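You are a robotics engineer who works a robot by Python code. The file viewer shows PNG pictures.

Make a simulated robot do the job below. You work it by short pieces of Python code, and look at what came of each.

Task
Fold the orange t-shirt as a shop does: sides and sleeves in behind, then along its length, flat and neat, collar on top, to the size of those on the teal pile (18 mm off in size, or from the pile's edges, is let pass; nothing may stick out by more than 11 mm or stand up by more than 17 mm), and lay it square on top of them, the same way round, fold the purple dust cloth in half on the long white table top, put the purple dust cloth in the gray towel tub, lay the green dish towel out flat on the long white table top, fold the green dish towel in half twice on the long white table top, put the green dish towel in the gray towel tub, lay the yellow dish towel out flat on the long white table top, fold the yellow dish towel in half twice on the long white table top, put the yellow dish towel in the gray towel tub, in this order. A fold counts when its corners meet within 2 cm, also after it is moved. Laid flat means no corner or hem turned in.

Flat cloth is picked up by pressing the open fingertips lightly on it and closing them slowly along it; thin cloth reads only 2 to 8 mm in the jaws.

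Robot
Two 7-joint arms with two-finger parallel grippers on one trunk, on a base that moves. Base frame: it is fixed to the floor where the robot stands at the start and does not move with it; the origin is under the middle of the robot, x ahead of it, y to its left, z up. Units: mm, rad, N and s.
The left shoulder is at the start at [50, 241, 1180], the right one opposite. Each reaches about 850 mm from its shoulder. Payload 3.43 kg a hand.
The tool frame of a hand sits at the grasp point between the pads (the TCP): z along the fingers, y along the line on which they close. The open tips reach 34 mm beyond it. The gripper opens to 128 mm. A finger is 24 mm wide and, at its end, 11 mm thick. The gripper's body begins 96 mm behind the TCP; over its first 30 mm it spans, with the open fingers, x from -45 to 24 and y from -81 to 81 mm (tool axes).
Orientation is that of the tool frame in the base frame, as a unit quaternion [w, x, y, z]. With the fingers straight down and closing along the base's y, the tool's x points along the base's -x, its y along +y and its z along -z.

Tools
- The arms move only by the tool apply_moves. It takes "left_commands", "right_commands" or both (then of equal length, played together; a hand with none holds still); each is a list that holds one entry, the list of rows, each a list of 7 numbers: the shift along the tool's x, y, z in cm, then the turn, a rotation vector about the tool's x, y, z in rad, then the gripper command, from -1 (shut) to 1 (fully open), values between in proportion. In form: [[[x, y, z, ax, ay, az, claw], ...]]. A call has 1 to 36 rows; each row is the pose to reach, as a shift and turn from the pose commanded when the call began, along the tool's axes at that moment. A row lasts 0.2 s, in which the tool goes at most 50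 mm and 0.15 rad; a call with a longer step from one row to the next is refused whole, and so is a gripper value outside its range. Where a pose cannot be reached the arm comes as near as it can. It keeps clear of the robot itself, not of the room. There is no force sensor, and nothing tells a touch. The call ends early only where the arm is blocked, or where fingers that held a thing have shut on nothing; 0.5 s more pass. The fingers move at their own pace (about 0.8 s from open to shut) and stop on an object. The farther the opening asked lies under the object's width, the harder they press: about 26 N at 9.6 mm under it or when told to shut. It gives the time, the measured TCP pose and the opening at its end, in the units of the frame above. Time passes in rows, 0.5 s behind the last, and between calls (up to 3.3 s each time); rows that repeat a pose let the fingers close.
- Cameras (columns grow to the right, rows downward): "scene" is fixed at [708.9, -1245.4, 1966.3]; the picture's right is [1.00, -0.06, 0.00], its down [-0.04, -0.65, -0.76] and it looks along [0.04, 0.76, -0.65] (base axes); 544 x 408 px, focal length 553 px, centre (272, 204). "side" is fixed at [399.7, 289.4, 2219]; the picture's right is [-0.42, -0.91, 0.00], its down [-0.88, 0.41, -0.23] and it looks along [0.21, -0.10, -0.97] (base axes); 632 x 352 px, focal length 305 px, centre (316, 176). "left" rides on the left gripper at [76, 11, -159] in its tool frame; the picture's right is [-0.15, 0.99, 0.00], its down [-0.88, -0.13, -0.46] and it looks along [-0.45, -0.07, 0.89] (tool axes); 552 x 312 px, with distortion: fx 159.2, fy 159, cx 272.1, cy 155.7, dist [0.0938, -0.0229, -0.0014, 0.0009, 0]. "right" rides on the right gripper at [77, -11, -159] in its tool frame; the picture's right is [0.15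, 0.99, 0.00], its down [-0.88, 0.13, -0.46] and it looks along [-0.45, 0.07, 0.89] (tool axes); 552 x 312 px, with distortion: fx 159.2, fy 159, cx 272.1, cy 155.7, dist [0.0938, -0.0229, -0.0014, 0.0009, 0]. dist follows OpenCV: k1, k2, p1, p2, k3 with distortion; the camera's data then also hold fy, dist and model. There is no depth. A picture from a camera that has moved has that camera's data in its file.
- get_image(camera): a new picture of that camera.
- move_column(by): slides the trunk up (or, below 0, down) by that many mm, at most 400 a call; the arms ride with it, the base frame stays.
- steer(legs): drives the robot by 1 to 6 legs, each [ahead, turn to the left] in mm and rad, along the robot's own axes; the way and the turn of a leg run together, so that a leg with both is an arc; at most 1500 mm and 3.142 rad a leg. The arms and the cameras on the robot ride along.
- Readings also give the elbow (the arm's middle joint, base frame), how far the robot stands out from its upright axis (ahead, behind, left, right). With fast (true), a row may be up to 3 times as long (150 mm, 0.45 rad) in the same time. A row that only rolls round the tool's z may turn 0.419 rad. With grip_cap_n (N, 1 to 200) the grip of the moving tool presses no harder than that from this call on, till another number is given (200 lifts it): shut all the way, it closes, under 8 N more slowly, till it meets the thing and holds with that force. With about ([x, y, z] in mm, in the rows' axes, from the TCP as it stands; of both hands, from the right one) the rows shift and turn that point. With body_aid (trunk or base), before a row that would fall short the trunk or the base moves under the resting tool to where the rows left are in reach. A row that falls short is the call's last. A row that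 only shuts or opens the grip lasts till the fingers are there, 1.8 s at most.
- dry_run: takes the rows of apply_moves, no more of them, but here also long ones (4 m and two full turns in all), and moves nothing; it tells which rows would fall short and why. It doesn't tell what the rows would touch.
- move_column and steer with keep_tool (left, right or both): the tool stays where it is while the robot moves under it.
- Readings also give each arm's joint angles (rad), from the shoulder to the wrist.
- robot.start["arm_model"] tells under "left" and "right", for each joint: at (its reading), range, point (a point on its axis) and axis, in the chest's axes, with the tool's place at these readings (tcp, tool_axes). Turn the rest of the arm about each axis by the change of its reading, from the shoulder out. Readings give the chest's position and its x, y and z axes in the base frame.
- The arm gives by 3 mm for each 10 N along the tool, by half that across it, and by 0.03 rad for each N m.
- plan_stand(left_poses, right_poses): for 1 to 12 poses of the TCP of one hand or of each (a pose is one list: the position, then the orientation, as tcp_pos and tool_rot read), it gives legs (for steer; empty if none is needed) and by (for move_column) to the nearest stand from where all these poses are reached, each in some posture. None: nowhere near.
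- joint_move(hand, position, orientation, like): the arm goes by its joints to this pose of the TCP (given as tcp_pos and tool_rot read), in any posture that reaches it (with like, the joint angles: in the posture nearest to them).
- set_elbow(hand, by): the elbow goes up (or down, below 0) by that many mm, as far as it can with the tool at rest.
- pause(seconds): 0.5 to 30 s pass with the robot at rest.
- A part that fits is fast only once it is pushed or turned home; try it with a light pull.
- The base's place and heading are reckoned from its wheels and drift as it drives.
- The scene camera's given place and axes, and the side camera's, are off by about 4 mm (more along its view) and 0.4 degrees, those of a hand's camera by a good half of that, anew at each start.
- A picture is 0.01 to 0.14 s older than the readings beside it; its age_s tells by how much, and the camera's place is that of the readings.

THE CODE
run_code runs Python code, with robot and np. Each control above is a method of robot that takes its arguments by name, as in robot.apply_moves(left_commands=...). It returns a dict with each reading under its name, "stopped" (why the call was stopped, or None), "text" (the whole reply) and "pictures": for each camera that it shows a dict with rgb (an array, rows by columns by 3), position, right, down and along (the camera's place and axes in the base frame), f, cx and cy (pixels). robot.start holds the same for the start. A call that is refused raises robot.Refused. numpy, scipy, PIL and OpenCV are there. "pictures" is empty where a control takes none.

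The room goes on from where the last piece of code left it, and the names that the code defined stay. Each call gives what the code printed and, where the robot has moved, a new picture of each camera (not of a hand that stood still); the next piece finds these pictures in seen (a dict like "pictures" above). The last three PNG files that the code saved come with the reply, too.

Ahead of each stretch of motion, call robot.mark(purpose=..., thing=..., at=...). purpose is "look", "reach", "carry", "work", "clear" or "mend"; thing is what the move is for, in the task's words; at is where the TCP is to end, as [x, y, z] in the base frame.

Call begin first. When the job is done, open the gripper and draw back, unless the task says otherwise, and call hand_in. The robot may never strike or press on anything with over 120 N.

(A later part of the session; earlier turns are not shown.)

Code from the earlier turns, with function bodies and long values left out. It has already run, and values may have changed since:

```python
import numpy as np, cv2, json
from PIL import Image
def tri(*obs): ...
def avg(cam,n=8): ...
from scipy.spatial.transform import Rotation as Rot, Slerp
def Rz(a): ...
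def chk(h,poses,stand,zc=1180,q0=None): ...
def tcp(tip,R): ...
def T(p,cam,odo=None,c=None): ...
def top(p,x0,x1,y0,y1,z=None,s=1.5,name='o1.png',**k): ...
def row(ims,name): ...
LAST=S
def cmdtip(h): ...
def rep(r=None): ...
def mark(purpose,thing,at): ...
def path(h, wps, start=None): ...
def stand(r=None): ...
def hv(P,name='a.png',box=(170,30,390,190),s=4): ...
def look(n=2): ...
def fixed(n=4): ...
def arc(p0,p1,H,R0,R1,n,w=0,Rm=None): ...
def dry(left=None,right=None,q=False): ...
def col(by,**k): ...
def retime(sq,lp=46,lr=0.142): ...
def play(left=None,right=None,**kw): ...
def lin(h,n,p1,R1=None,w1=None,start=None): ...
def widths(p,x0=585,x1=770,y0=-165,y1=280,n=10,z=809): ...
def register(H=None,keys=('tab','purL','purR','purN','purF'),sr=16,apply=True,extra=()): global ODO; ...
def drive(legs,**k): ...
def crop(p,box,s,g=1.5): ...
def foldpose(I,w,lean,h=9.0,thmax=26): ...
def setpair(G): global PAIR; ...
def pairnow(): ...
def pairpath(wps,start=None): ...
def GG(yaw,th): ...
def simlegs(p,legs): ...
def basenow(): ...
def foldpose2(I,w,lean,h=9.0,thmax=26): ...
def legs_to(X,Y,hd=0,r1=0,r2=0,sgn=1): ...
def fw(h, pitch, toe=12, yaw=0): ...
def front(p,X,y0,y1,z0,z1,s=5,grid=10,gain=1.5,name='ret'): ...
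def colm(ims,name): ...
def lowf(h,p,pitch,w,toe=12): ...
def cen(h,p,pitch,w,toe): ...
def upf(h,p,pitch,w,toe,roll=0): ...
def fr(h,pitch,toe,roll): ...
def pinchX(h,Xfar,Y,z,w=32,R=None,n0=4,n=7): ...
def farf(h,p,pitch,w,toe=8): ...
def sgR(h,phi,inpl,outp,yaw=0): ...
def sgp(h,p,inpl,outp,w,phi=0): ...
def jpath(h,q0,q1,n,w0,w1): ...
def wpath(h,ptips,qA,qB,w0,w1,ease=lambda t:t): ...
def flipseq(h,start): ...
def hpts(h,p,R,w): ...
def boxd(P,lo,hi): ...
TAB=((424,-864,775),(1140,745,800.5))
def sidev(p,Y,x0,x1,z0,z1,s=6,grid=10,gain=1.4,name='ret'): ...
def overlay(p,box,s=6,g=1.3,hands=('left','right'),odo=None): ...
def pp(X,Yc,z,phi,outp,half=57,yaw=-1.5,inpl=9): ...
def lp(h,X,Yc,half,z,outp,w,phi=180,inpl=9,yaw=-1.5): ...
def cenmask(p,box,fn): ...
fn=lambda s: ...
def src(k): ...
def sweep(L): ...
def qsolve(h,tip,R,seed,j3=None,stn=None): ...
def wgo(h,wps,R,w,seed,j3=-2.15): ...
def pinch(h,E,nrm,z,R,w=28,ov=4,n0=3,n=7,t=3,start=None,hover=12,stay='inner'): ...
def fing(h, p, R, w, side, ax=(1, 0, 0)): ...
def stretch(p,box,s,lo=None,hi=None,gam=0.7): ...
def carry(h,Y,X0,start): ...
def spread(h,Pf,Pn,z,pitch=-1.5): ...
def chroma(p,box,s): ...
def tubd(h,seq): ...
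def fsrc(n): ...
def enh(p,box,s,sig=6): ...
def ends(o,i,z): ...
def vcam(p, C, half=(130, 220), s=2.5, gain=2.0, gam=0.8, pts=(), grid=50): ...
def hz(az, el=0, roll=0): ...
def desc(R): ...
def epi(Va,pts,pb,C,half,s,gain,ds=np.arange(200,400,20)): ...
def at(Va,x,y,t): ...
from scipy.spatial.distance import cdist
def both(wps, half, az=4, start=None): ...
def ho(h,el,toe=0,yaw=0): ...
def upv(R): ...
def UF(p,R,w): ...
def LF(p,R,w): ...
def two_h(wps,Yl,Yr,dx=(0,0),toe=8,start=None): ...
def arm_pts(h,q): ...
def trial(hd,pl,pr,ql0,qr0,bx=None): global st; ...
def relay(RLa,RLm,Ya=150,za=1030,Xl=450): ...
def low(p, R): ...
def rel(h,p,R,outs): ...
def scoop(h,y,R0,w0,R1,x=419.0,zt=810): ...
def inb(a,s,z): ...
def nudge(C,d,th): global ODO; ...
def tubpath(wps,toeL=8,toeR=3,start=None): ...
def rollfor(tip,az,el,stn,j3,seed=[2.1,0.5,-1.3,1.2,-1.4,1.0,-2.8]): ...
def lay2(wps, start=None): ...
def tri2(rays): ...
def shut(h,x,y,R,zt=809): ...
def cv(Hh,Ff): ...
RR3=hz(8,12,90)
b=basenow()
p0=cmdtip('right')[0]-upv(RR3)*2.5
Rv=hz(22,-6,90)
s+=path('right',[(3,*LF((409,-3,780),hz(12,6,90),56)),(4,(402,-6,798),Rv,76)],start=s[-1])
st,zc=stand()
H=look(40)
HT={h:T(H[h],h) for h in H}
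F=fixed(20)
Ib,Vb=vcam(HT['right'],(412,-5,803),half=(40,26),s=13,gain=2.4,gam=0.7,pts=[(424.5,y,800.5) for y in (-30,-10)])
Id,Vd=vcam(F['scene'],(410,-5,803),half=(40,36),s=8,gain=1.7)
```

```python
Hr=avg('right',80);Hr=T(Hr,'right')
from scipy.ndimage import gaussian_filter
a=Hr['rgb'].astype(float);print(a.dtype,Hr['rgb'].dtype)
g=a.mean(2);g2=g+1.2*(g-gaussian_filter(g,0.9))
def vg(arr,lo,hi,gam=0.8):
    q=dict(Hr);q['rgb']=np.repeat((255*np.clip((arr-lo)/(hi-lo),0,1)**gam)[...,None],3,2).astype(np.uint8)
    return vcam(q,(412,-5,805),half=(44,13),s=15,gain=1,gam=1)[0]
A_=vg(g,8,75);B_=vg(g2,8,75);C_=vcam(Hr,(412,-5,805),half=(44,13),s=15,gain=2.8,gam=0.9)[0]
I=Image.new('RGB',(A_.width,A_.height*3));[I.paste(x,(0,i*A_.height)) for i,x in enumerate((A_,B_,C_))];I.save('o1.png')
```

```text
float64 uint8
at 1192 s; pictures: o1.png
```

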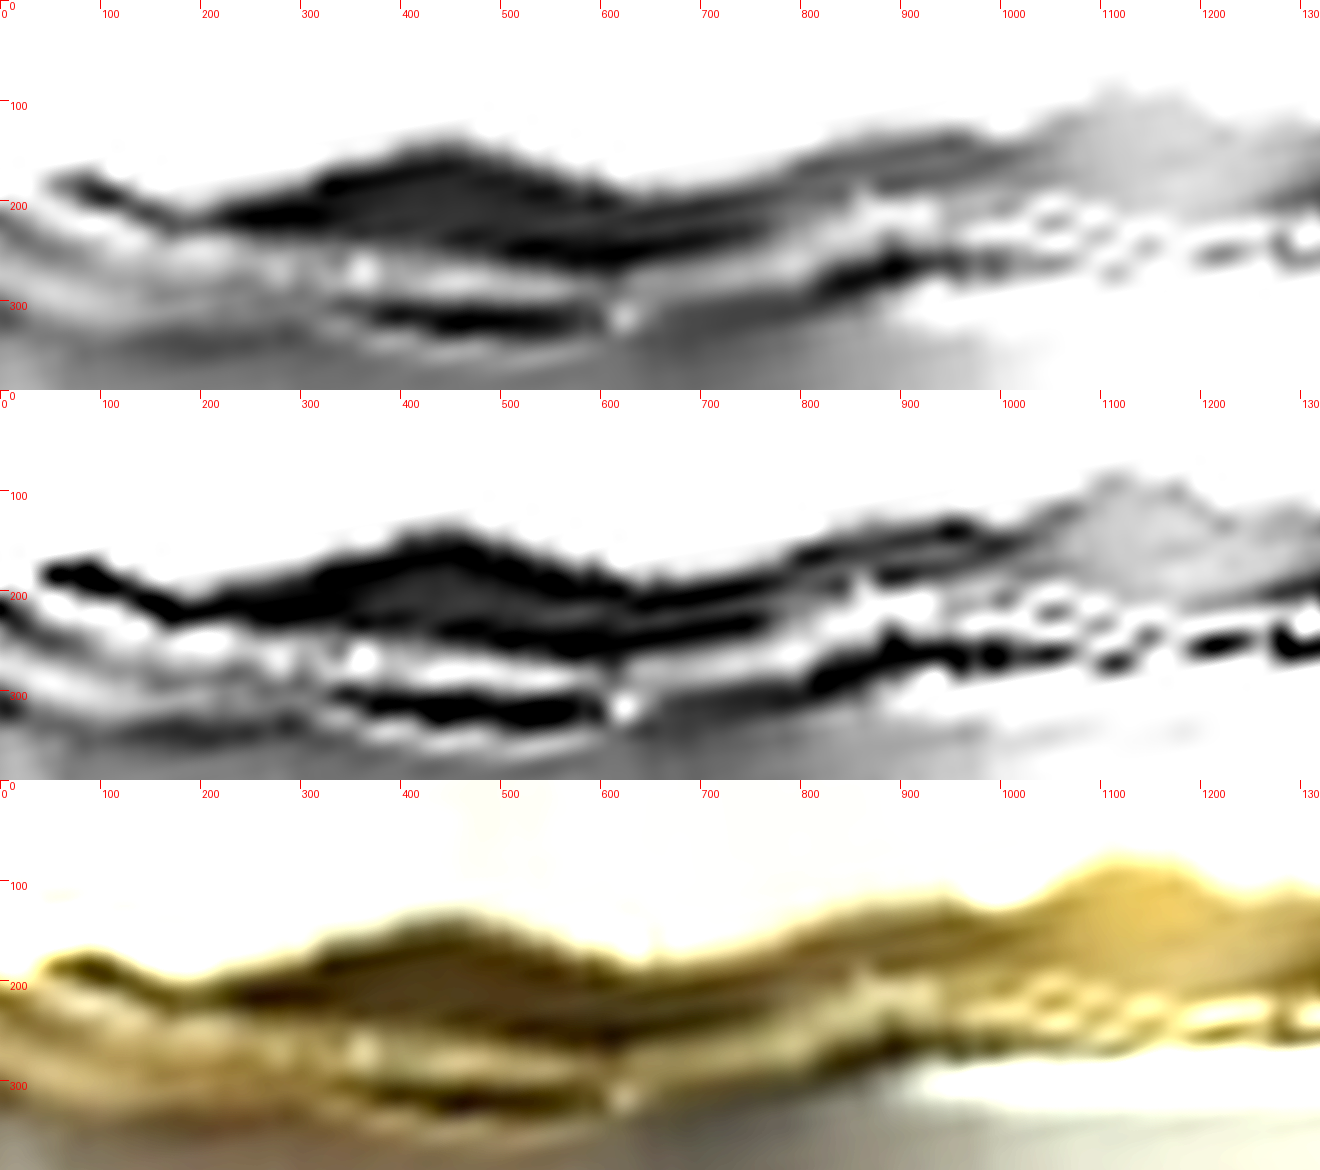

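```python
V1=vcam(Hr,(412,-5,805),half=(44,13),s=15,gain=2.8,gam=0.9)[1]
Rv2=hz(4,-14,90)
s=path('right',[(4,(404,2,796),Rv2,76)])
print([round(float(boxd(hpts('right',*x),*TAB)),1) for x in s],round(cdist(hpts('left',*cmdtip('left'),4),hpts('right',*s[-1])).min()))
assert dry(right=s)
r=play(right=s)
Hr2=T(avg('right',80),'right');print(np.round(Hr2['position']))
A_,V2=vcam(Hr2,(412,-5,803),half=(44,16),s=15,gain=3.0,gam=0.8,pts=[(400,-5,794),(420,15,794),(407,-14,803),(392,-15,808),(424.5,-20,800.5)])
B_,_=vcam(Hr2,(412,-5,803),half=(44,16),s=15,gain=1.6,gam=0.8)
I=Image.new('RGB',(A_.width,A_.height*2));[I.paste(x,(0,i*A_.height)) for i,x in enumerate((A_,B_))];I.save('o1.png')
```

```text
[19.9, 19.4, 18.9, 18.8] 79
right steps (np.float64(6.8), 0.118) every row is in reach
t 1193.0 stopped None | base [-21. 165.] -3.9 chest z 1213.3
  left tip [415.1 101.2 812.9] err [ 0.2 -0.5  0.6] w 4.5 q [ 0.42  0.34 -1.53  1.87 -0.75 -1.28 -0.09] elb [173. 478. 940.]
  right tip [404.2   1.5 796.8] err [ 0.2 -0.5  0.8] w 75.8 q [ 0.33  0.51 -1.7   1.34 -1.57 -1.54  0.78] elb [  93. -219.  948.]
[219. -89. 759.]
at 1193 s; pictures: scene, right, side, o1.png
```

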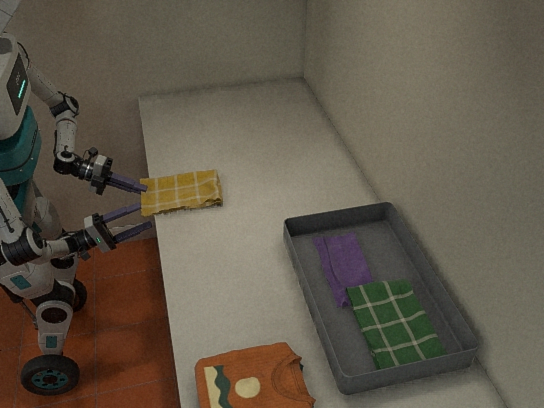

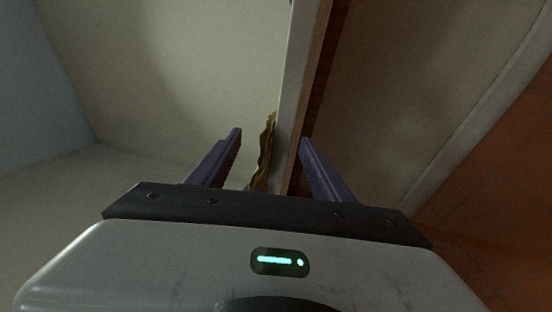

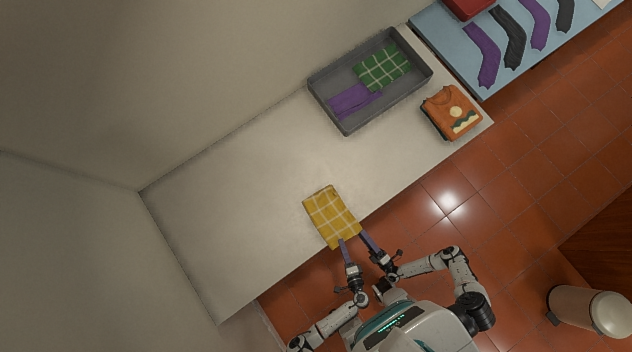

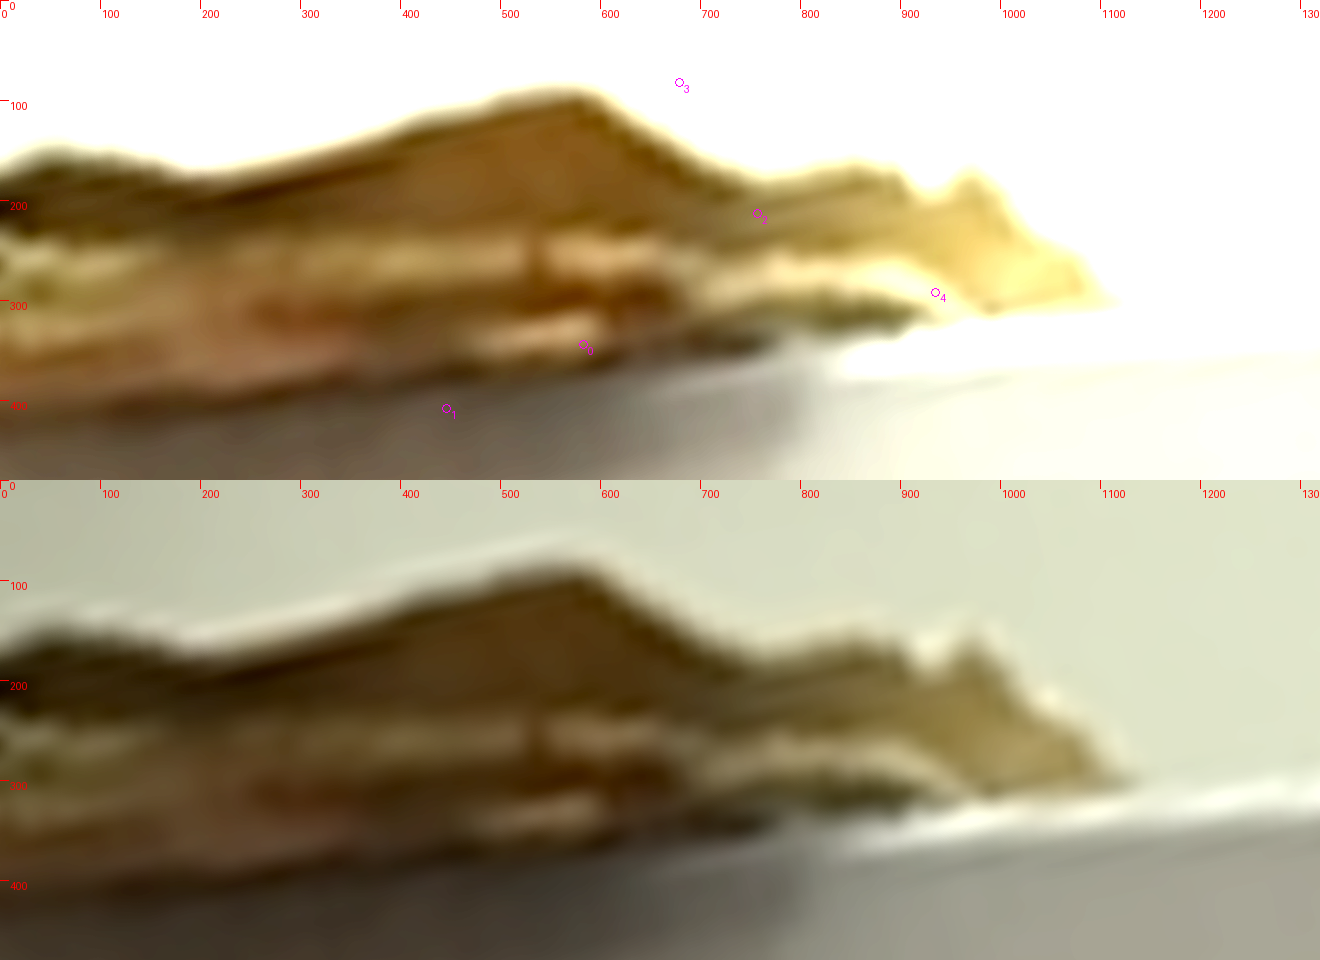

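```python
for nm,a,b_ in(('4',(455,140),(588,92)),('1',(535,355),(598,348)),('1b',(600,330),(600,345)),('2',(520,283),(660,258)),('2b',(600,288),(660,258)),('spot',(622,315),(690,300)),('4 dip',(650,190),(760,178))):
    print(nm,tri(V1(*a),V2(*b_)))
```

```text
4 (array([386.7  , -11.403, 806.565]), [0.0, 0.0])
1 (array([398.853,  -6.404, 793.793]), [0.3, 0.3])
1b (array([409.903,  -1.539, 795.926]), [0.1, 0.1])
2 (array([389.367, -14.625, 797.414]), [0.6, 0.6])
2b (array([400.096, -10.406, 798.667]), [0.5, 0.5])
spot (array([400.826, -11.91 , 796.492]), [0.0, 0.0])
4 dip (array([397.028, -17.999, 803.377]), [0.5, 0.5])
at 1193 s; pictures: none, as the robot has not moved
```

```python
RR3=hz(10,12,90)
s=path('right',[(4,*LF((414,7,776),RR3,62)),(2,*LF((413,7,790),RR3,48)),(2,*LF((414,7,800),RR3,34))])
P_=s[-1]
a=LF((416,7,801),RR3,24);b1=LF((416,7,801.5),RR3,13);b2=LF((416,7,802),RR3,5)
s+=[a,(a[0],RR3,12),(b1[0],RR3,0),(b2[0],RR3,0),(b2[0],RR3,0),(b2[0],RR3,0)]
print([round(float(boxd(hpts('right',*x),*TAB)),1) for x in s],min(round(cdist(hpts('left',*cmdtip('left'),4),hpts('right',*x)).min()) for x in s))
assert dry(right=s)
mark('reach','yellow dish towel',tcp(*s[-1][:2]))
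r=play(right=s)
H=look(16);HT={h:T(H[h],h) for h in H};F=fixed(12)
Ib,Vb=vcam(HT['right'],(405,-5,808),half=(32,24),s=12,gain=1.7,gam=0.8)
Id,Vd=vcam(F['scene'],(405,-5,808),half=(40,36),s=8,gain=1.7)
row([Ib,Id],'o2.png')
```

```text
[17.0, 13.8, 9.8, 7.9, 8.3, 8.9, 8.5, 7.9, 5.9, 6.9, 6.8, 6.7, 6.7, 6.7] 57
right steps (np.float64(10.6), 0.16) every row is in reach
t 1201.5 stopped None | base [-21. 165.] -3.9 chest z 1213.4
  left tip [415.1 101.2 812.9] err [ 0.2 -0.5  0.6] w 4.5 q [ 0.42  0.34 -1.53  1.87 -0.75 -1.28 -0.09] elb [173. 478. 940.]
  right tip [417.1   6.7 805.3] err [ 0.6 -0.4  0.9] w 4.5 q [ 0.45  0.8  -1.66  1.92 -1.11 -1.15  0.4 ] elb [  97. -296. 1006.]
at 1201 s; pictures: scene, right, side, o2.png
```

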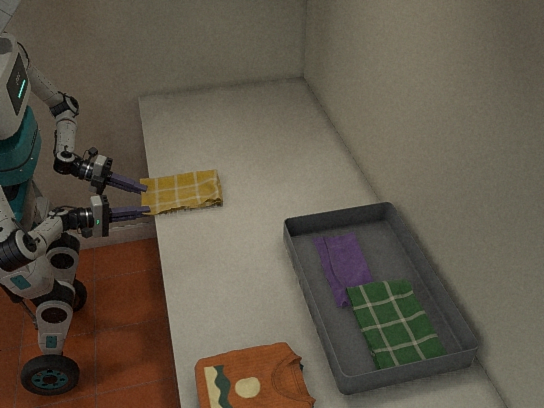

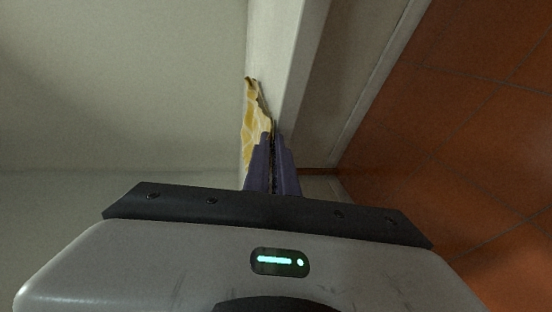

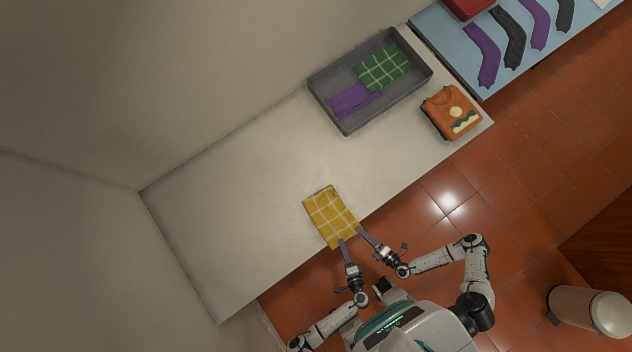

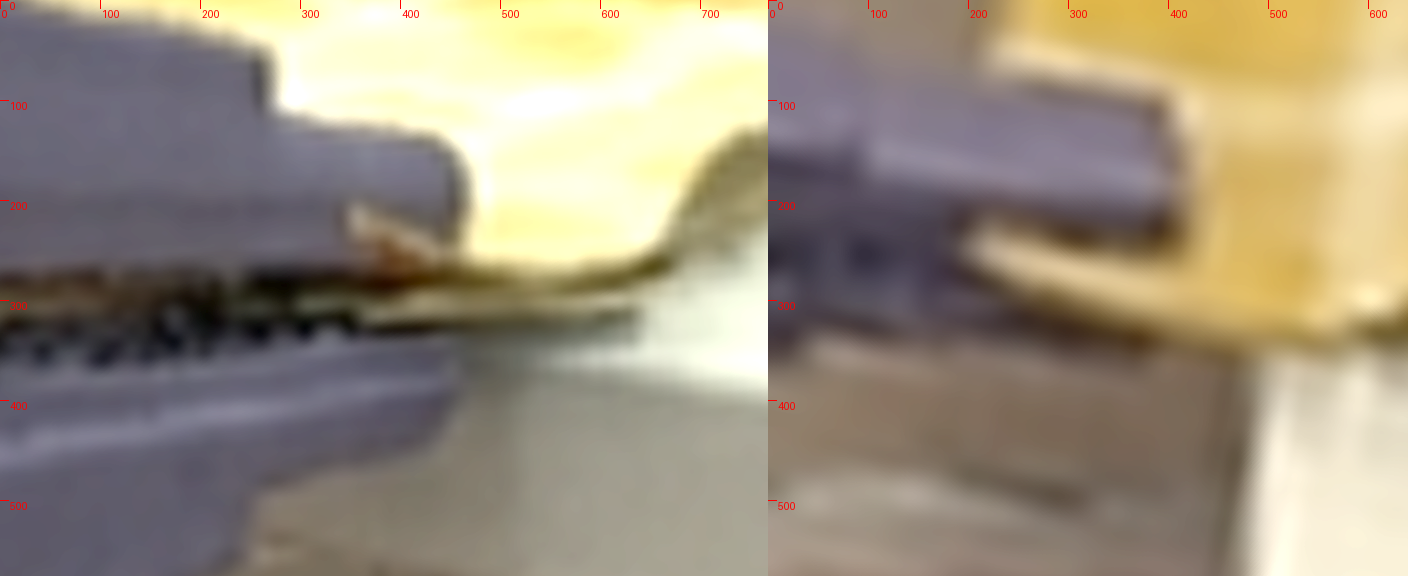

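```python
def Ry_(d): return Rot.from_euler('y',d,degrees=True).as_matrix()
def RH(h,th,yaw=0): return Rz(np.radians(yaw))@Ry_(th)@(hz(-18,0,-90) if h=='left' else hz(10,0,90))
b=basenow();hd=np.degrees(b[2]);sep=94.6
def pair(c,yaw): 
    v=np.r_[Rz(np.radians(yaw))[:2,:2]@[0,sep/2],0];return np.array(c,float)+v,np.array(c,float)-v
wp=[(4,(440,54,880),26,0),(4,(495,58,980),34,0),(4,(535,85,1090),40,-2),(4,inb(570,0,1175),42,hd)]
l=path('left',[(n,pair(c,y_)[0],RH('left',th,y_),0) for n,c,th,y_ in wp]);rr=path('right',[(n,pair(c,y_)[1],RH('right',th,y_),0) for n,c,th,y_ in wp])
print([round(np.linalg.norm(a[0]-b_[0]),1) for a,b_ in zip(l,rr)],[round(cdist(hpts('left',*a),hpts('right',*b_)).min()) for a,b_ in zip(l,rr)][::3])
print([round(float(boxd(hpts('right',*x),*TAB)),1) for x in rr[:5]])
dry(l,rr)
st,zc=stand();trial(st[2],l[-1],rr[-1],LAST['left_joint angles'],LAST['right_joint angles'])
Lg=legs_to(236,-378,0,r1=0,r2=114);sw=sweep(Lg);print(np.round(Lg,2),sw[5:])
print([(round(x+570*np.cos(np.radians(h))),round(y+570*np.sin(np.radians(h)))) for x,y,h in sw])
print(LAST['text'][-900:])
```

```text
[np.float64(94.9), np.float64(94.7), np.float64(94.6), np.float64(94.6), np.float64(94.6), np.float64(94.6), np.float64(94.6), np.float64(94.6), np.float64(94.6), np.float64(94.6), np.float64(94.6), np.float64(94.6), np.float64(94.6), np.float64(94.6), np.float64(94.6), np.float64(94.6)] [62, 70, 70, 70, 70, 70]
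[5.9, 20.1, 44.7, 68.7, 91.6]
left steps (np.float64(32.8), 0.048) right steps (np.float64(32.4), 0.083) every row is in reach
left [ 527.  185. 1197.] err 0.1 0.0 q [ 1.23  0.34 -0.69  1.97  0.77 -1.77 -0.65] elb [ 336.  474. 1129.]
right [ 519.   74. 1197.] err 0.0 0.0 q [ 1.49  0.42 -1.    1.93  0.88 -1.72 -0.41] elb [ 295. -210. 1200.]
  hd -3.9488104775448933 clear 70 122 125 109 L wrist rel [ 378.  131. 1347.]
[[  0.    -1.19]
 [486.82   0.  ]
 [143.64   1.26]] [(-21, 165, -72), (3, 87, -72), (28, 10, -72), (53, -67, -72), (78, -144, -72), (103, -222, -72), (127, -299, -72), (137, -321, -60), (151, -340, -48), (169, -356, -36), (190, -368, -24), (212, -375, -12), (236, -378, 0)]
[(530, 17), (487, -94), (428, -186), (353, -265), (255, -334), (155, -377), (179, -455), (204, -532), (229, -609), (254, -686), (279, -764), (303, -841), (422, -815), (532, -764), (630, -691), (711, -600), (770, -494), (806, -378)]
t: 1201.5
left_tcp_pos: [320.2, 165.0, 825.6]
left_tool_rot: [0.429, 0.635, 0.533, 0.359]
left_gripper_width: 4.5
left_joint angles: [0.415, 0.344, -1.531, 1.868, -0.749, -1.279, -0.089]
left_elbow: [59.0, 499.0, 940.0]
right_tcp_pos: [334.8, 55.9, 812.2]
right_tool_rot: [-0.511, 0.628, -0.455, 0.372]
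right_gripper_width: 4.5
right_joint angles: [0.45, 0.805, -1.662, 1.916, -1.112, -1.15, 0.403]
right_elbow: [92.0, -278.0, 1006.0]
right joints allow a turn about the tool's z of: [2.793, -3.665]
trunk travel left (down, up): [-385.0, 16.0]
robot x, y, heading: [-89.8, 161.4, 0.071]
stands out: [450.0, 280.0, 380.0, 510.0]
chest position: [-88.3, 161.1, 1213.4]
chest axes: [[0.9974, 0.0723, 0.0001], [-0.0723, 0.9974, 0.0], [-0.0001, 0.0, 1.0]]
at 1201 s; pictures: scene, side
```

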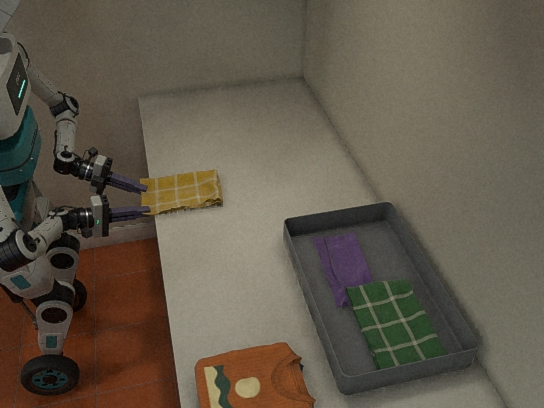

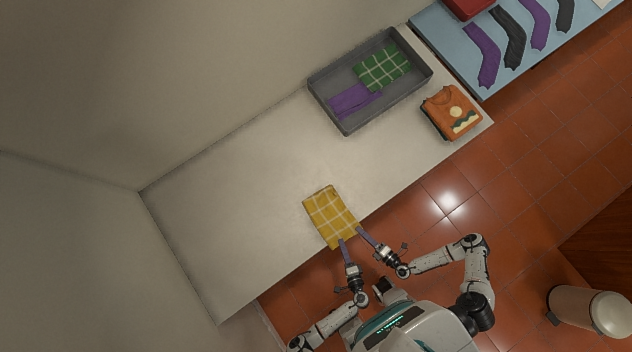

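```python
mark('carry','yellow dish towel',(880,-378,850))
r=play(l,rr)
H=look(8);HT={h:T(H[h],h) for h in H};F=fixed(10)
c=(cmdtip('left')[0]+cmdtip('right')[0])/2
row([vcam(F['scene'],c+[10,0,-130],half=(120,170),s=2.6,gain=1.8)[0],vcam(HT['right'],c+[10,-60,-110],half=(90,170),s=2.6,gain=1.6)[0]],'o1.png')
```

```text
t 1205.1 stopped None | base [-21. 165.] -3.9 chest z 1214.3
  left tip [ 550.   172.6 1175.4] err [-0.5  0.   0.4] w 4.5 q [ 1.19  0.3  -0.63  1.98  0.72 -1.81 -0.7 ] elb [ 335.  461. 1117.]
  right tip [ 543.3   78.3 1175.6] err [-0.7  0.1  0.6] w 4.5 q [ 1.58  0.47 -1.11  1.94  0.94 -1.65 -0.35] elb [ 289. -223. 1225.]
at 1207 s; pictures: scene, right, left, side, o1.png
```

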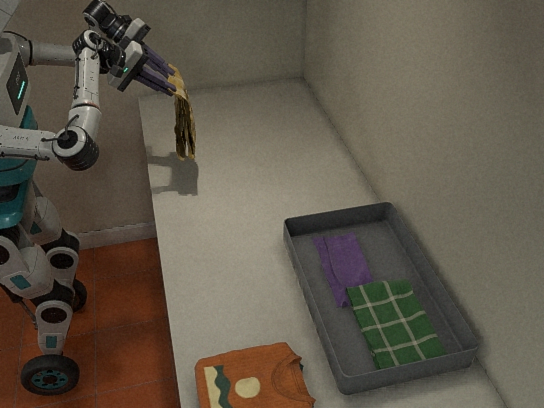

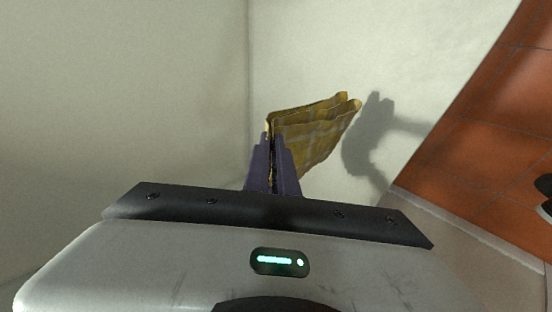

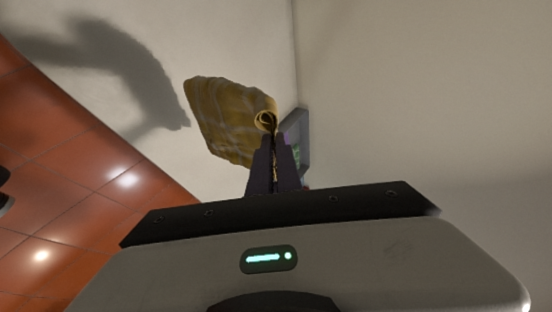

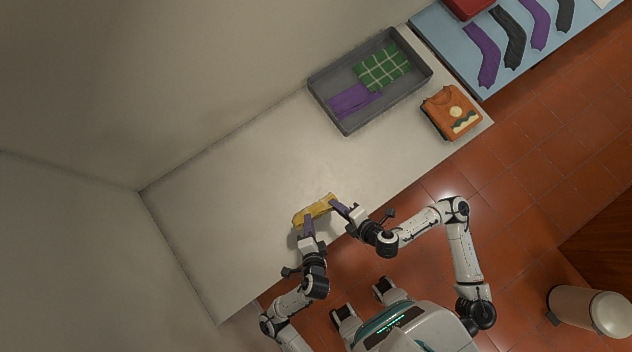

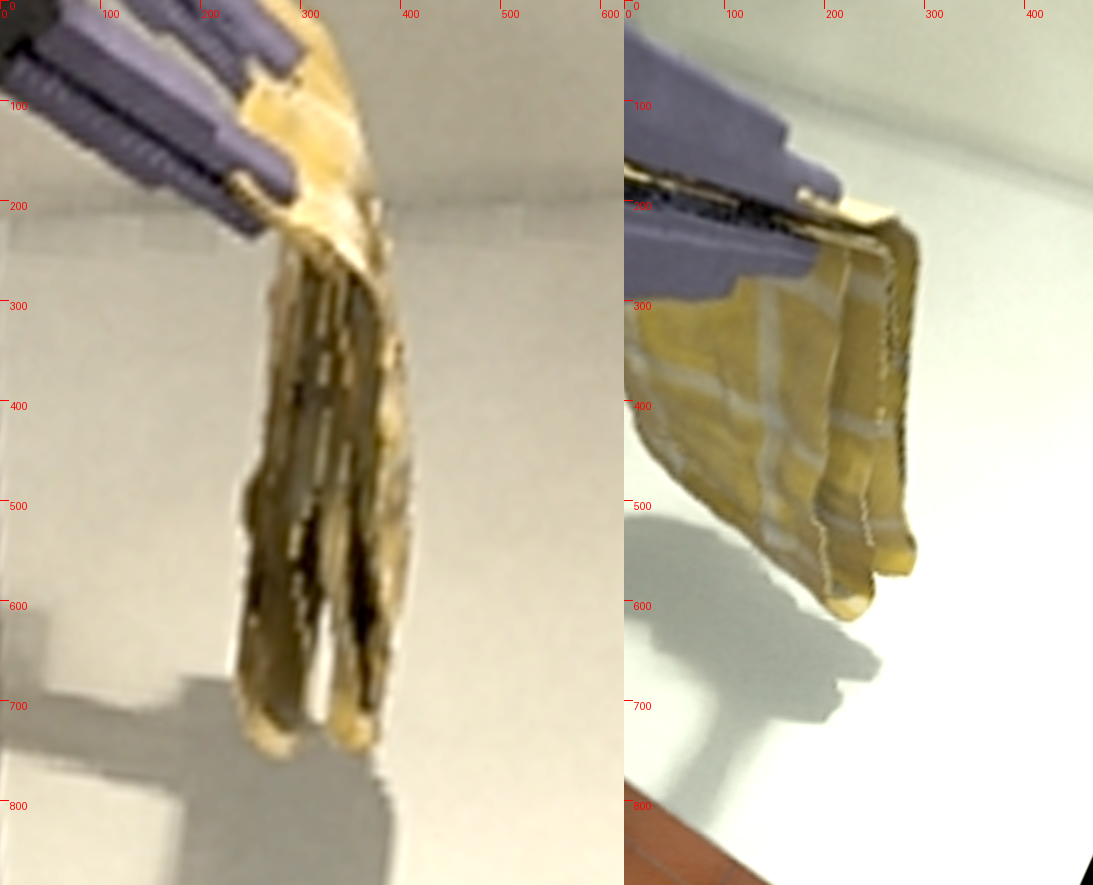

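```python
r=drive(Lg)
H=look(8);HT={h:T(H[h],h) for h in H};F=fixed(10)
row([overlay(F['side'],(290,40,450,200),4.5),overlay(F['scene'],(150,60,400,300),3)],'o1.png')
row([top(p,760,1150,-560,-170,z=880,s=1.2,name='ret',grid=20,gain=2.0) for p in(F['side'],HT['left'],HT['right'])],'o2.png')
```

```text
t 1216.4 stopped None | base [ 211. -381.] -2.5 chest z 1214.3
  left tip [ 785.5 -358.5 1175.3] err [0. 0. 0.] w 4.5 q [ 1.19  0.3  -0.64  1.97  0.72 -1.81 -0.7 ] elb [ 562.  -77. 1118.]
  right tip [ 781.1 -452.9 1174.8] err [0. 0. 0.] w 4.5 q [ 1.57  0.47 -1.11  1.94  0.95 -1.65 -0.35] elb [ 536. -761. 1224.]
at 1217 s; pictures: scene, right, left, side, o1.png, o2.png
```

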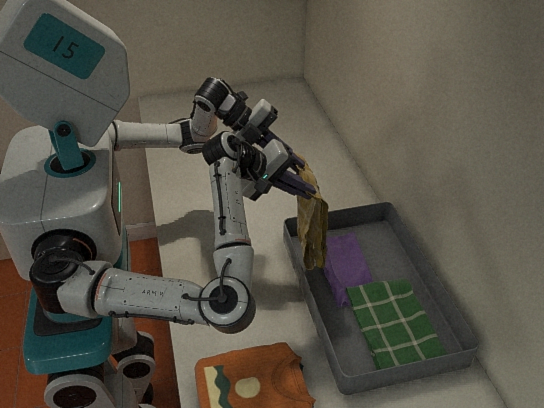

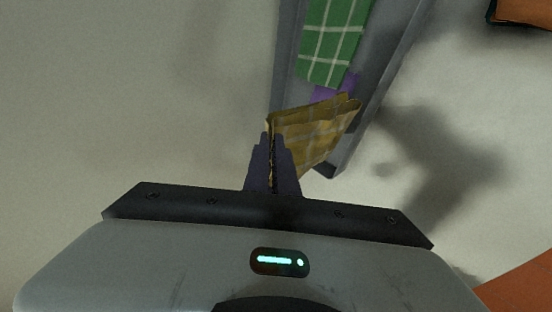

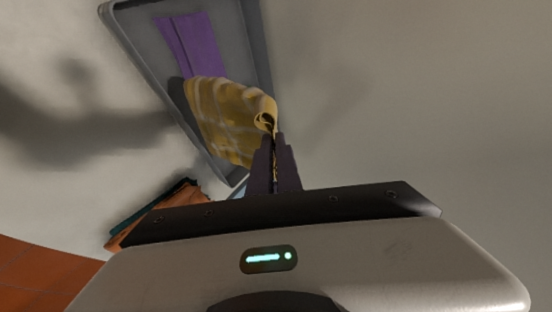

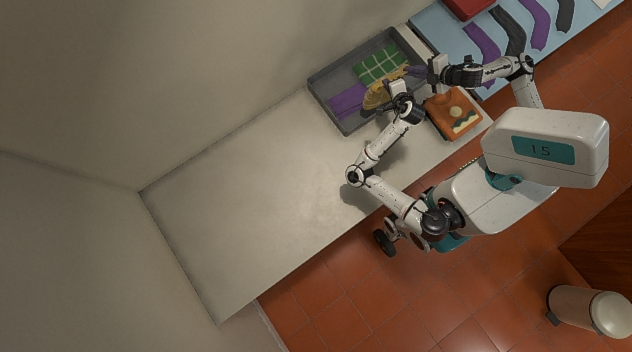

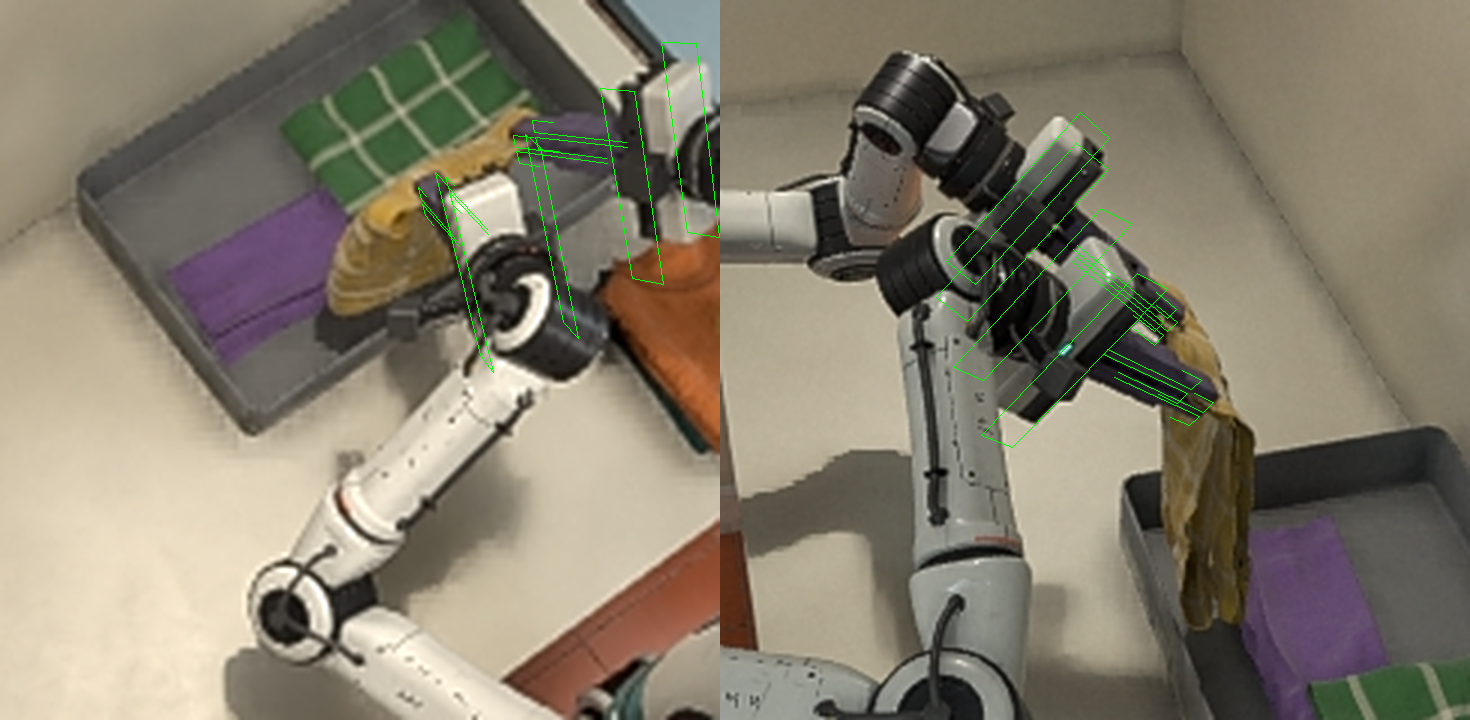

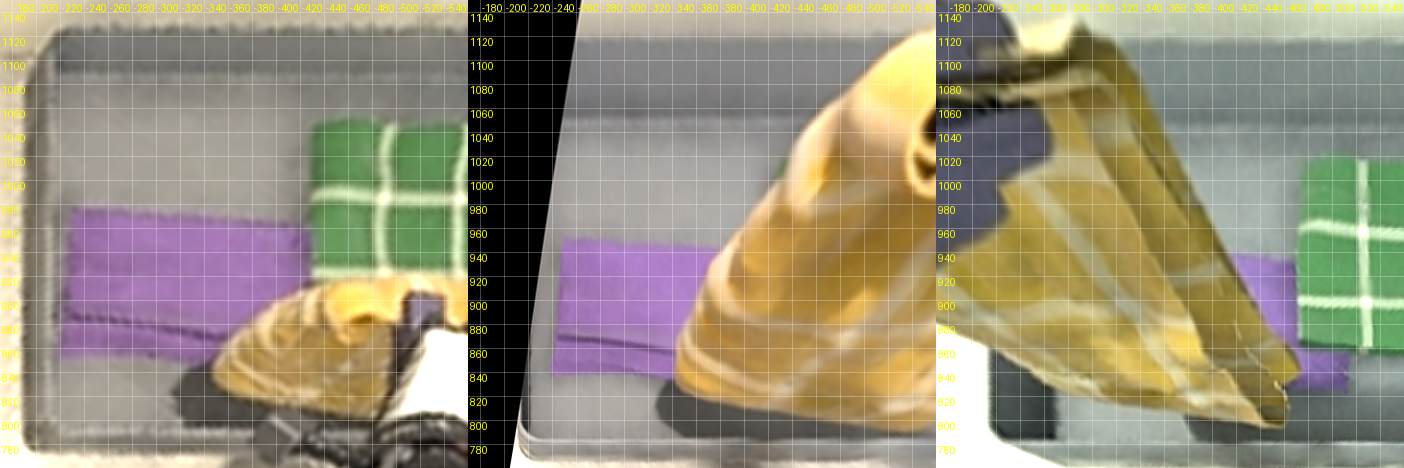

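```python
row([top(p,840,1110,-560,-210,z=808,s=1.9,name='ret',grid=20,gain=1.8) for p in(F['side'],HT['left'])],'o1.png')
row([top(p,840,1110,-760,-420,z=812,s=1.9,name='ret',grid=20,gain=1.8) for p in(F['side'],HT['right'])],'o2.png')
print(r['text'][:300])
```

```text
t: 1216.4
left_tcp_pos: [757.2, -236.1, 1196.9]
left_tool_rot: [0.375, 0.653, 0.626, 0.203]
left_gripper_width: 4.5
left_joint angles: [1.19, 0.297, -0.635, 1.972, 0.721, -1.81, -0.696]
left_elbow: [522.0, 4.0, 1118.0]
right_tcp_pos: [766.8, -346.7, 1197.2]
right_tool_rot: [-0.355, 0.699, -0.583, 0.
at 1217 s; pictures: o1.png, o2.png
```

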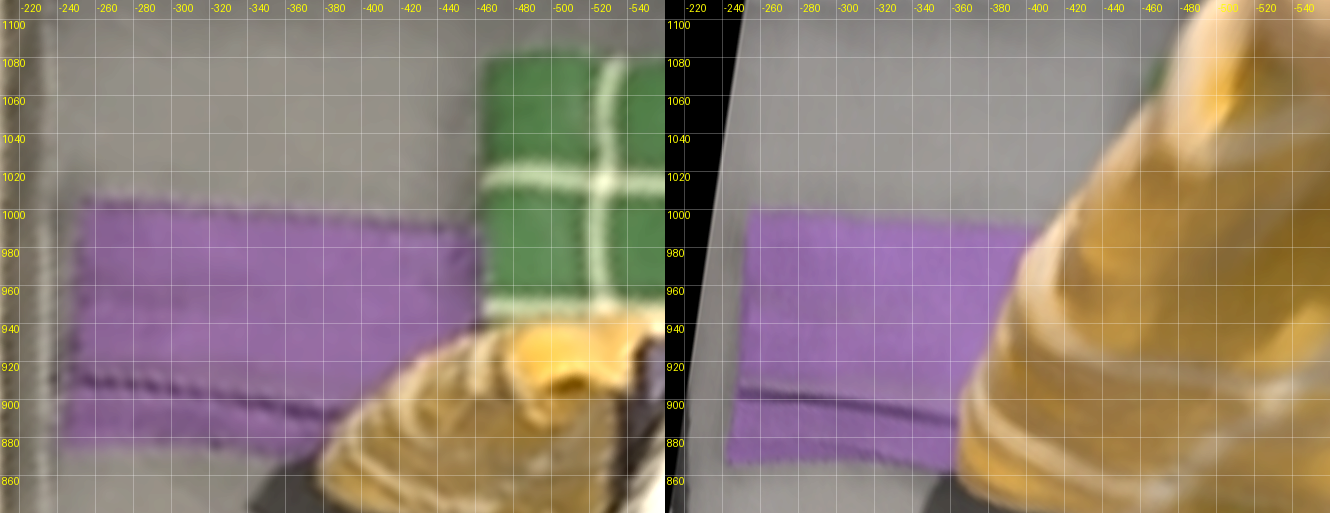

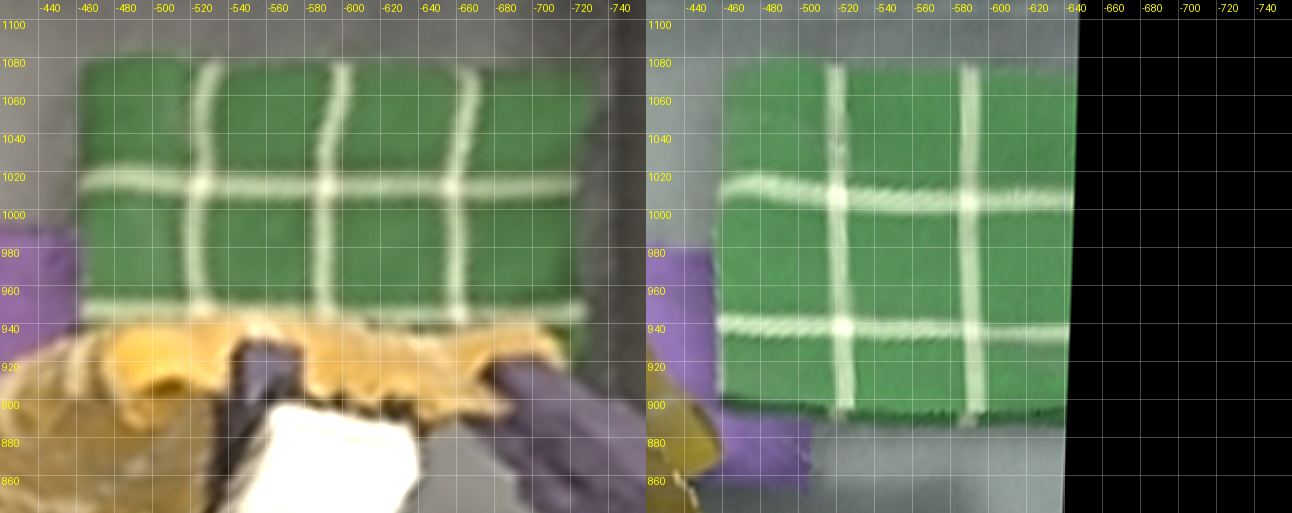

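```python
nudge((900,-450),(7.5,0),0);rep()
HT={h:T(H[h],h) for h in H}
c=(cmdtip('left')[0]+cmdtip('right')[0])/2
Ia,Va=vcam(F['scene'],c+[15,-50,-210],half=(60,70),s=4,gain=2.4);Ib,Vb=vcam(HT['right'],c+[15,-50,-210],half=(60,70),s=4,gain=2.0);Ic,Vc=vcam(HT['left'],c+[15,90,-210],half=(60,70),s=4,gain=2.0)
row([Ia,Ib,Ic],'o1.png')
```

```text
t 1216.4 stopped None | base [ 219. -381.] -2.5 chest z 1214.3
  left tip [ 793.  -358.5 1175.3] err [0. 0. 0.] w 4.5 q [ 1.19  0.3  -0.64  1.97  0.72 -1.81 -0.7 ] elb [ 570.  -77. 1118.]
  right tip [ 788.6 -452.9 1174.8] err [0. 0. 0.] w 4.5 q [ 1.57  0.47 -1.11  1.94  0.95 -1.65 -0.35] elb [ 543. -761. 1224.]
at 1217 s; pictures: o1.png
```

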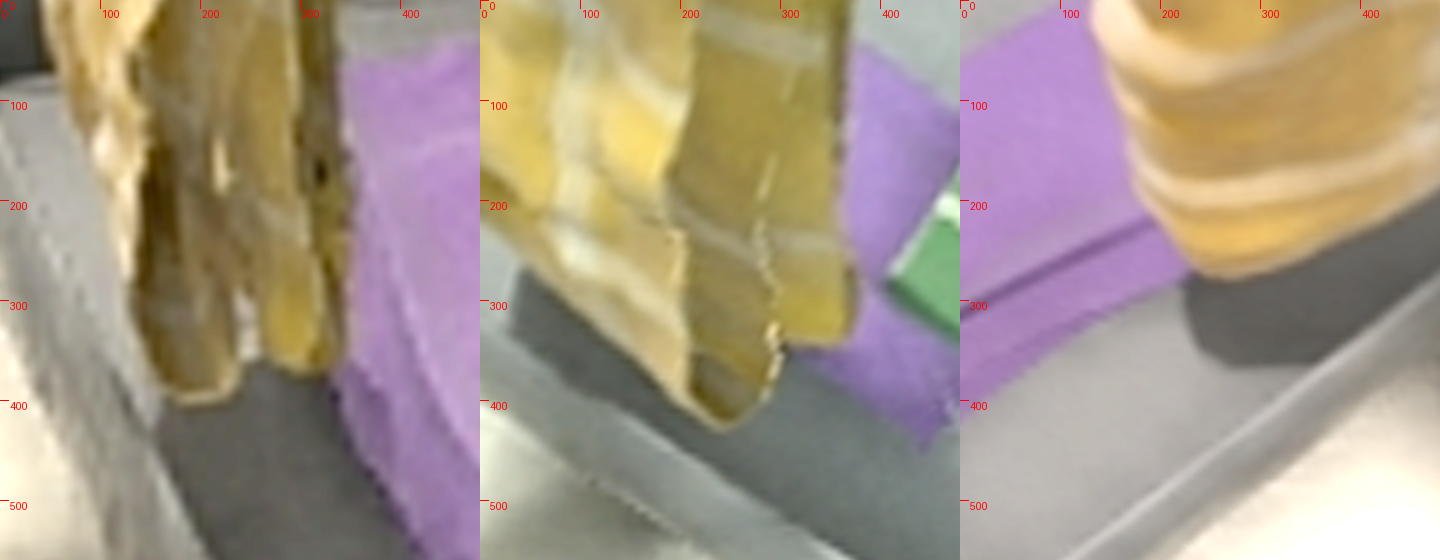

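```python
pr_=cmdtip('right')[0]
for nm,a,b_ in(('lower',(185,403),(243,430)),('top',(312,375),(355,348))):
    p,e=tri(Va(*a),Vb(*b_));print(nm,p.round(),e,(p-pr_).round())
Yc=-376
def lay(wps,start=None):
    return {h:path(h,[(n,(X,Yc+sg*sep/2,z),RH(h,th,0),0) for n,X,z,th in wps],start=start[h] if start else None) for h,sg in(('left',1),('right',-1))}
S=lay([(8,1040,1150,32),(3,1052,1090,30),(3,1062,1050,30)])
S2_=lay([(4,1020,1000,38),(4,965,935,48),(4,912,875,57),(3,880,842,62),(2,872,832,63)],start={h:S[h][-1] for h in S})
for h in S: print(h,tubd(h,S2_[h]))
st,zc=stand()
for h in S: _=chk(h,[(tcp(*x[:2]),x[1]) for x in (S[h][7],S[h][-1],S2_[h][7],S2_[h][-1])],st,zc,LAST[h+'_joint angles'])
dry(S['left']+S2_['left'],S['right']+S2_['right'])
```

```text
lower [ 782. -475.  946.] [2.3, 2.3] [  -7.  -22. -228.]
top [ 811. -488.  959.] [1.9, 1.9] [  23.  -35. -216.]
left [160, 153, 144, 135, 126, 116, 105, 91, 78, 66, 56, 48, 42, 40, 30, 23, 20]
right [162, 154, 147, 142, 138, 123, 109, 95, 83, 72, 62, 54, 49, 40, 30, 23, 20]
left [1013. -318. 1167.] err 0.0 0.0 q [ 1.32  0.18 -0.67  1.01  0.63 -1.05 -1.19] elb [ 587. -116. 1152.]
left [1034. -318. 1066.] err 0.0 0.0 q [ 1.17  0.16 -0.7   0.9   0.58 -0.79 -1.23] elb [ 575. -122. 1108.]
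left [ 943. -318.  959.] err 0.0 0.0 q [ 0.96  0.25 -0.71  1.19  0.62 -1.09 -1.08] elb [ 544.  -93. 1053.]
left [ 857. -318.  861.] err 0.0 0.0 q [ 0.79  0.29 -0.73  1.32  0.68 -1.22 -1.01] elb [ 510.  -78. 1012.]
right [1012. -429. 1168.] err 0.2 0.0 q [ 1.56  0.04 -1.2   0.79  0.8  -0.92 -0.89] elb [ 573. -635. 1219.]
right [1033. -429. 1067.] err 0.0 0.0 q [ 1.41 -0.01 -1.26  0.65  0.69 -0.68 -0.85] elb [ 570. -618. 1172.]
right [ 943. -429.  960.] err 0.0 0.0 q [ 1.27  0.15 -1.28  1.01  0.77 -0.97 -0.75] elb [ 558. -665. 1128.]
right [ 857. -429.  862.] err 0.0 0.0 q [ 1.13  0.21 -1.3   1.15  0.86 -1.1  -0.7 ] elb [ 540. -683. 1087.]
left steps (np.float64(44.2), 0.046) right steps (np.float64(45.0), 0.046) every row is in reach
at 1217 s; pictures: scene, side
```

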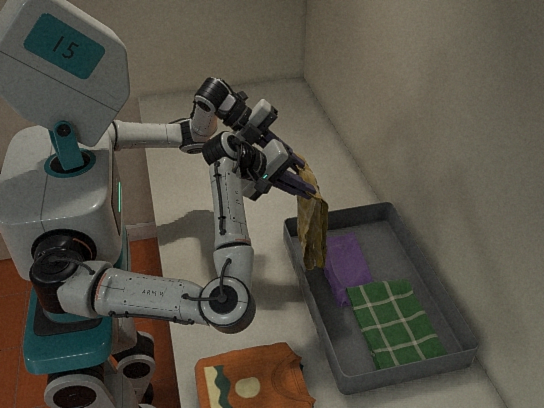

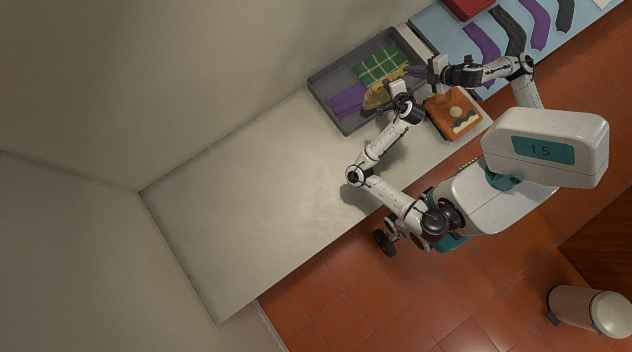

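```python
Yc=-369
S=lay([(8,1046,1146,28),(3,1072,1085,25),(3,1086,1040,24)])
st,zc=stand()
for h in S: _=chk(h,[(tcp(*x[:2]),x[1]) for x in (S[h][7],S[h][10],S[h][-1])],st,zc,LAST[h+'_joint angles'])
S2_=lay([(4,1046,990,34),(4,985,930,46),(4,925,872,56),(3,888,842,61),(2,878,832,62)],start={h:S[h][-1] for h in S})
dry(S['left']+S2_['left'],S['right']+S2_['right'])
print([round(max(hpts(h,*x)[:,0].max() for x in S[h])) for h in S])
```

```text
left [1017. -311. 1161.] err 0.0 0.0 q [ 1.27  0.21 -0.68  1.06  0.6  -0.97 -1.18] elb [ 582. -106. 1137.]
left [1043. -311. 1099.] err 0.0 0.0 q [ 1.19  0.17 -0.7   0.92  0.56 -0.74 -1.24] elb [ 576. -116. 1114.]
left [1056. -311. 1053.] err 0.0 0.0 q [ 1.16  0.13 -0.71  0.78  0.58 -0.58 -1.3 ] elb [ 574. -129. 1105.]
right [1016. -422. 1162.] err 0.1 0.0 q [ 1.53  0.05 -1.22  0.82  0.71 -0.85 -0.81] elb [ 573. -636. 1209.]
right [1042. -422. 1099.] err 0.0 0.0 q [ 1.44 -0.02 -1.26  0.64  0.61 -0.64 -0.79] elb [ 571. -613. 1180.]
right [1055. -422. 1054.] err 0.1 0.0 q [ 1.4  -0.14 -1.27  0.38  0.63 -0.45 -0.85] elb [ 566. -578. 1168.]
left steps (np.float64(44.3), 0.057) right steps (np.float64(45.1), 0.057) every row is in reach
[1094, 1092]
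at 1217 s; pictures: scene, side
```

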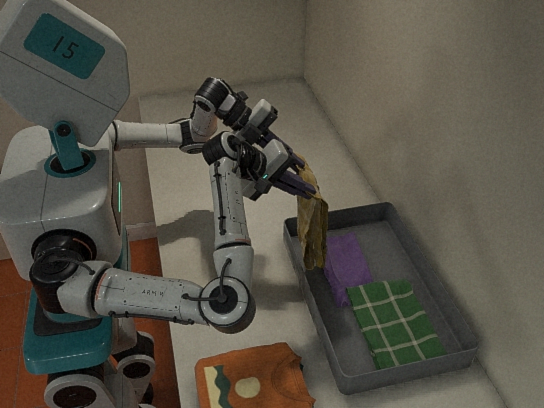

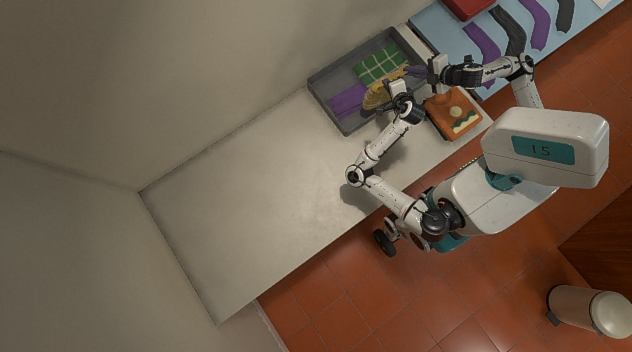

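```python
S=lay([(9,1044,1146,29),(3,1068,1085,26),(3,1082,1040,25)])
r=play(S['left'],S['right'])
H=look(8);HT={h:T(H[h],h) for h in H};F=fixed(12)
Ia,Va=vcam(F['scene'],(1085,-420,860),half=(70,90),s=3.6,gain=2.6);Ib,Vb=vcam(HT['right'],(1085,-430,850),half=(60,90),s=3.6,gain=2.4);Ic,Vc=vcam(HT['left'],(1085,-280,850),half=(60,90),s=3.6,gain=2.2)
row([Ia,Ib,Ic],'o1.png')
```

```text
t 1220.6 stopped None | base [ 219. -381.] -2.5 chest z 1214.3
  left tip [1082.6 -322.3 1040.1] err [ 0.6 -0.6  0.1] w 4.3 q [ 1.17  0.13 -0.71  0.78  0.58 -0.61 -1.29] elb [ 574. -129. 1106.]
  right tip [1082.  -416.3 1039.4] err [-0.  -0.  -0.6] w 4.5 q [ 1.38 -0.1  -1.23  0.46  0.59 -0.5  -0.85] elb [ 567. -589. 1164.]
at 1221 s; pictures: scene, right, left, side, o1.png
```

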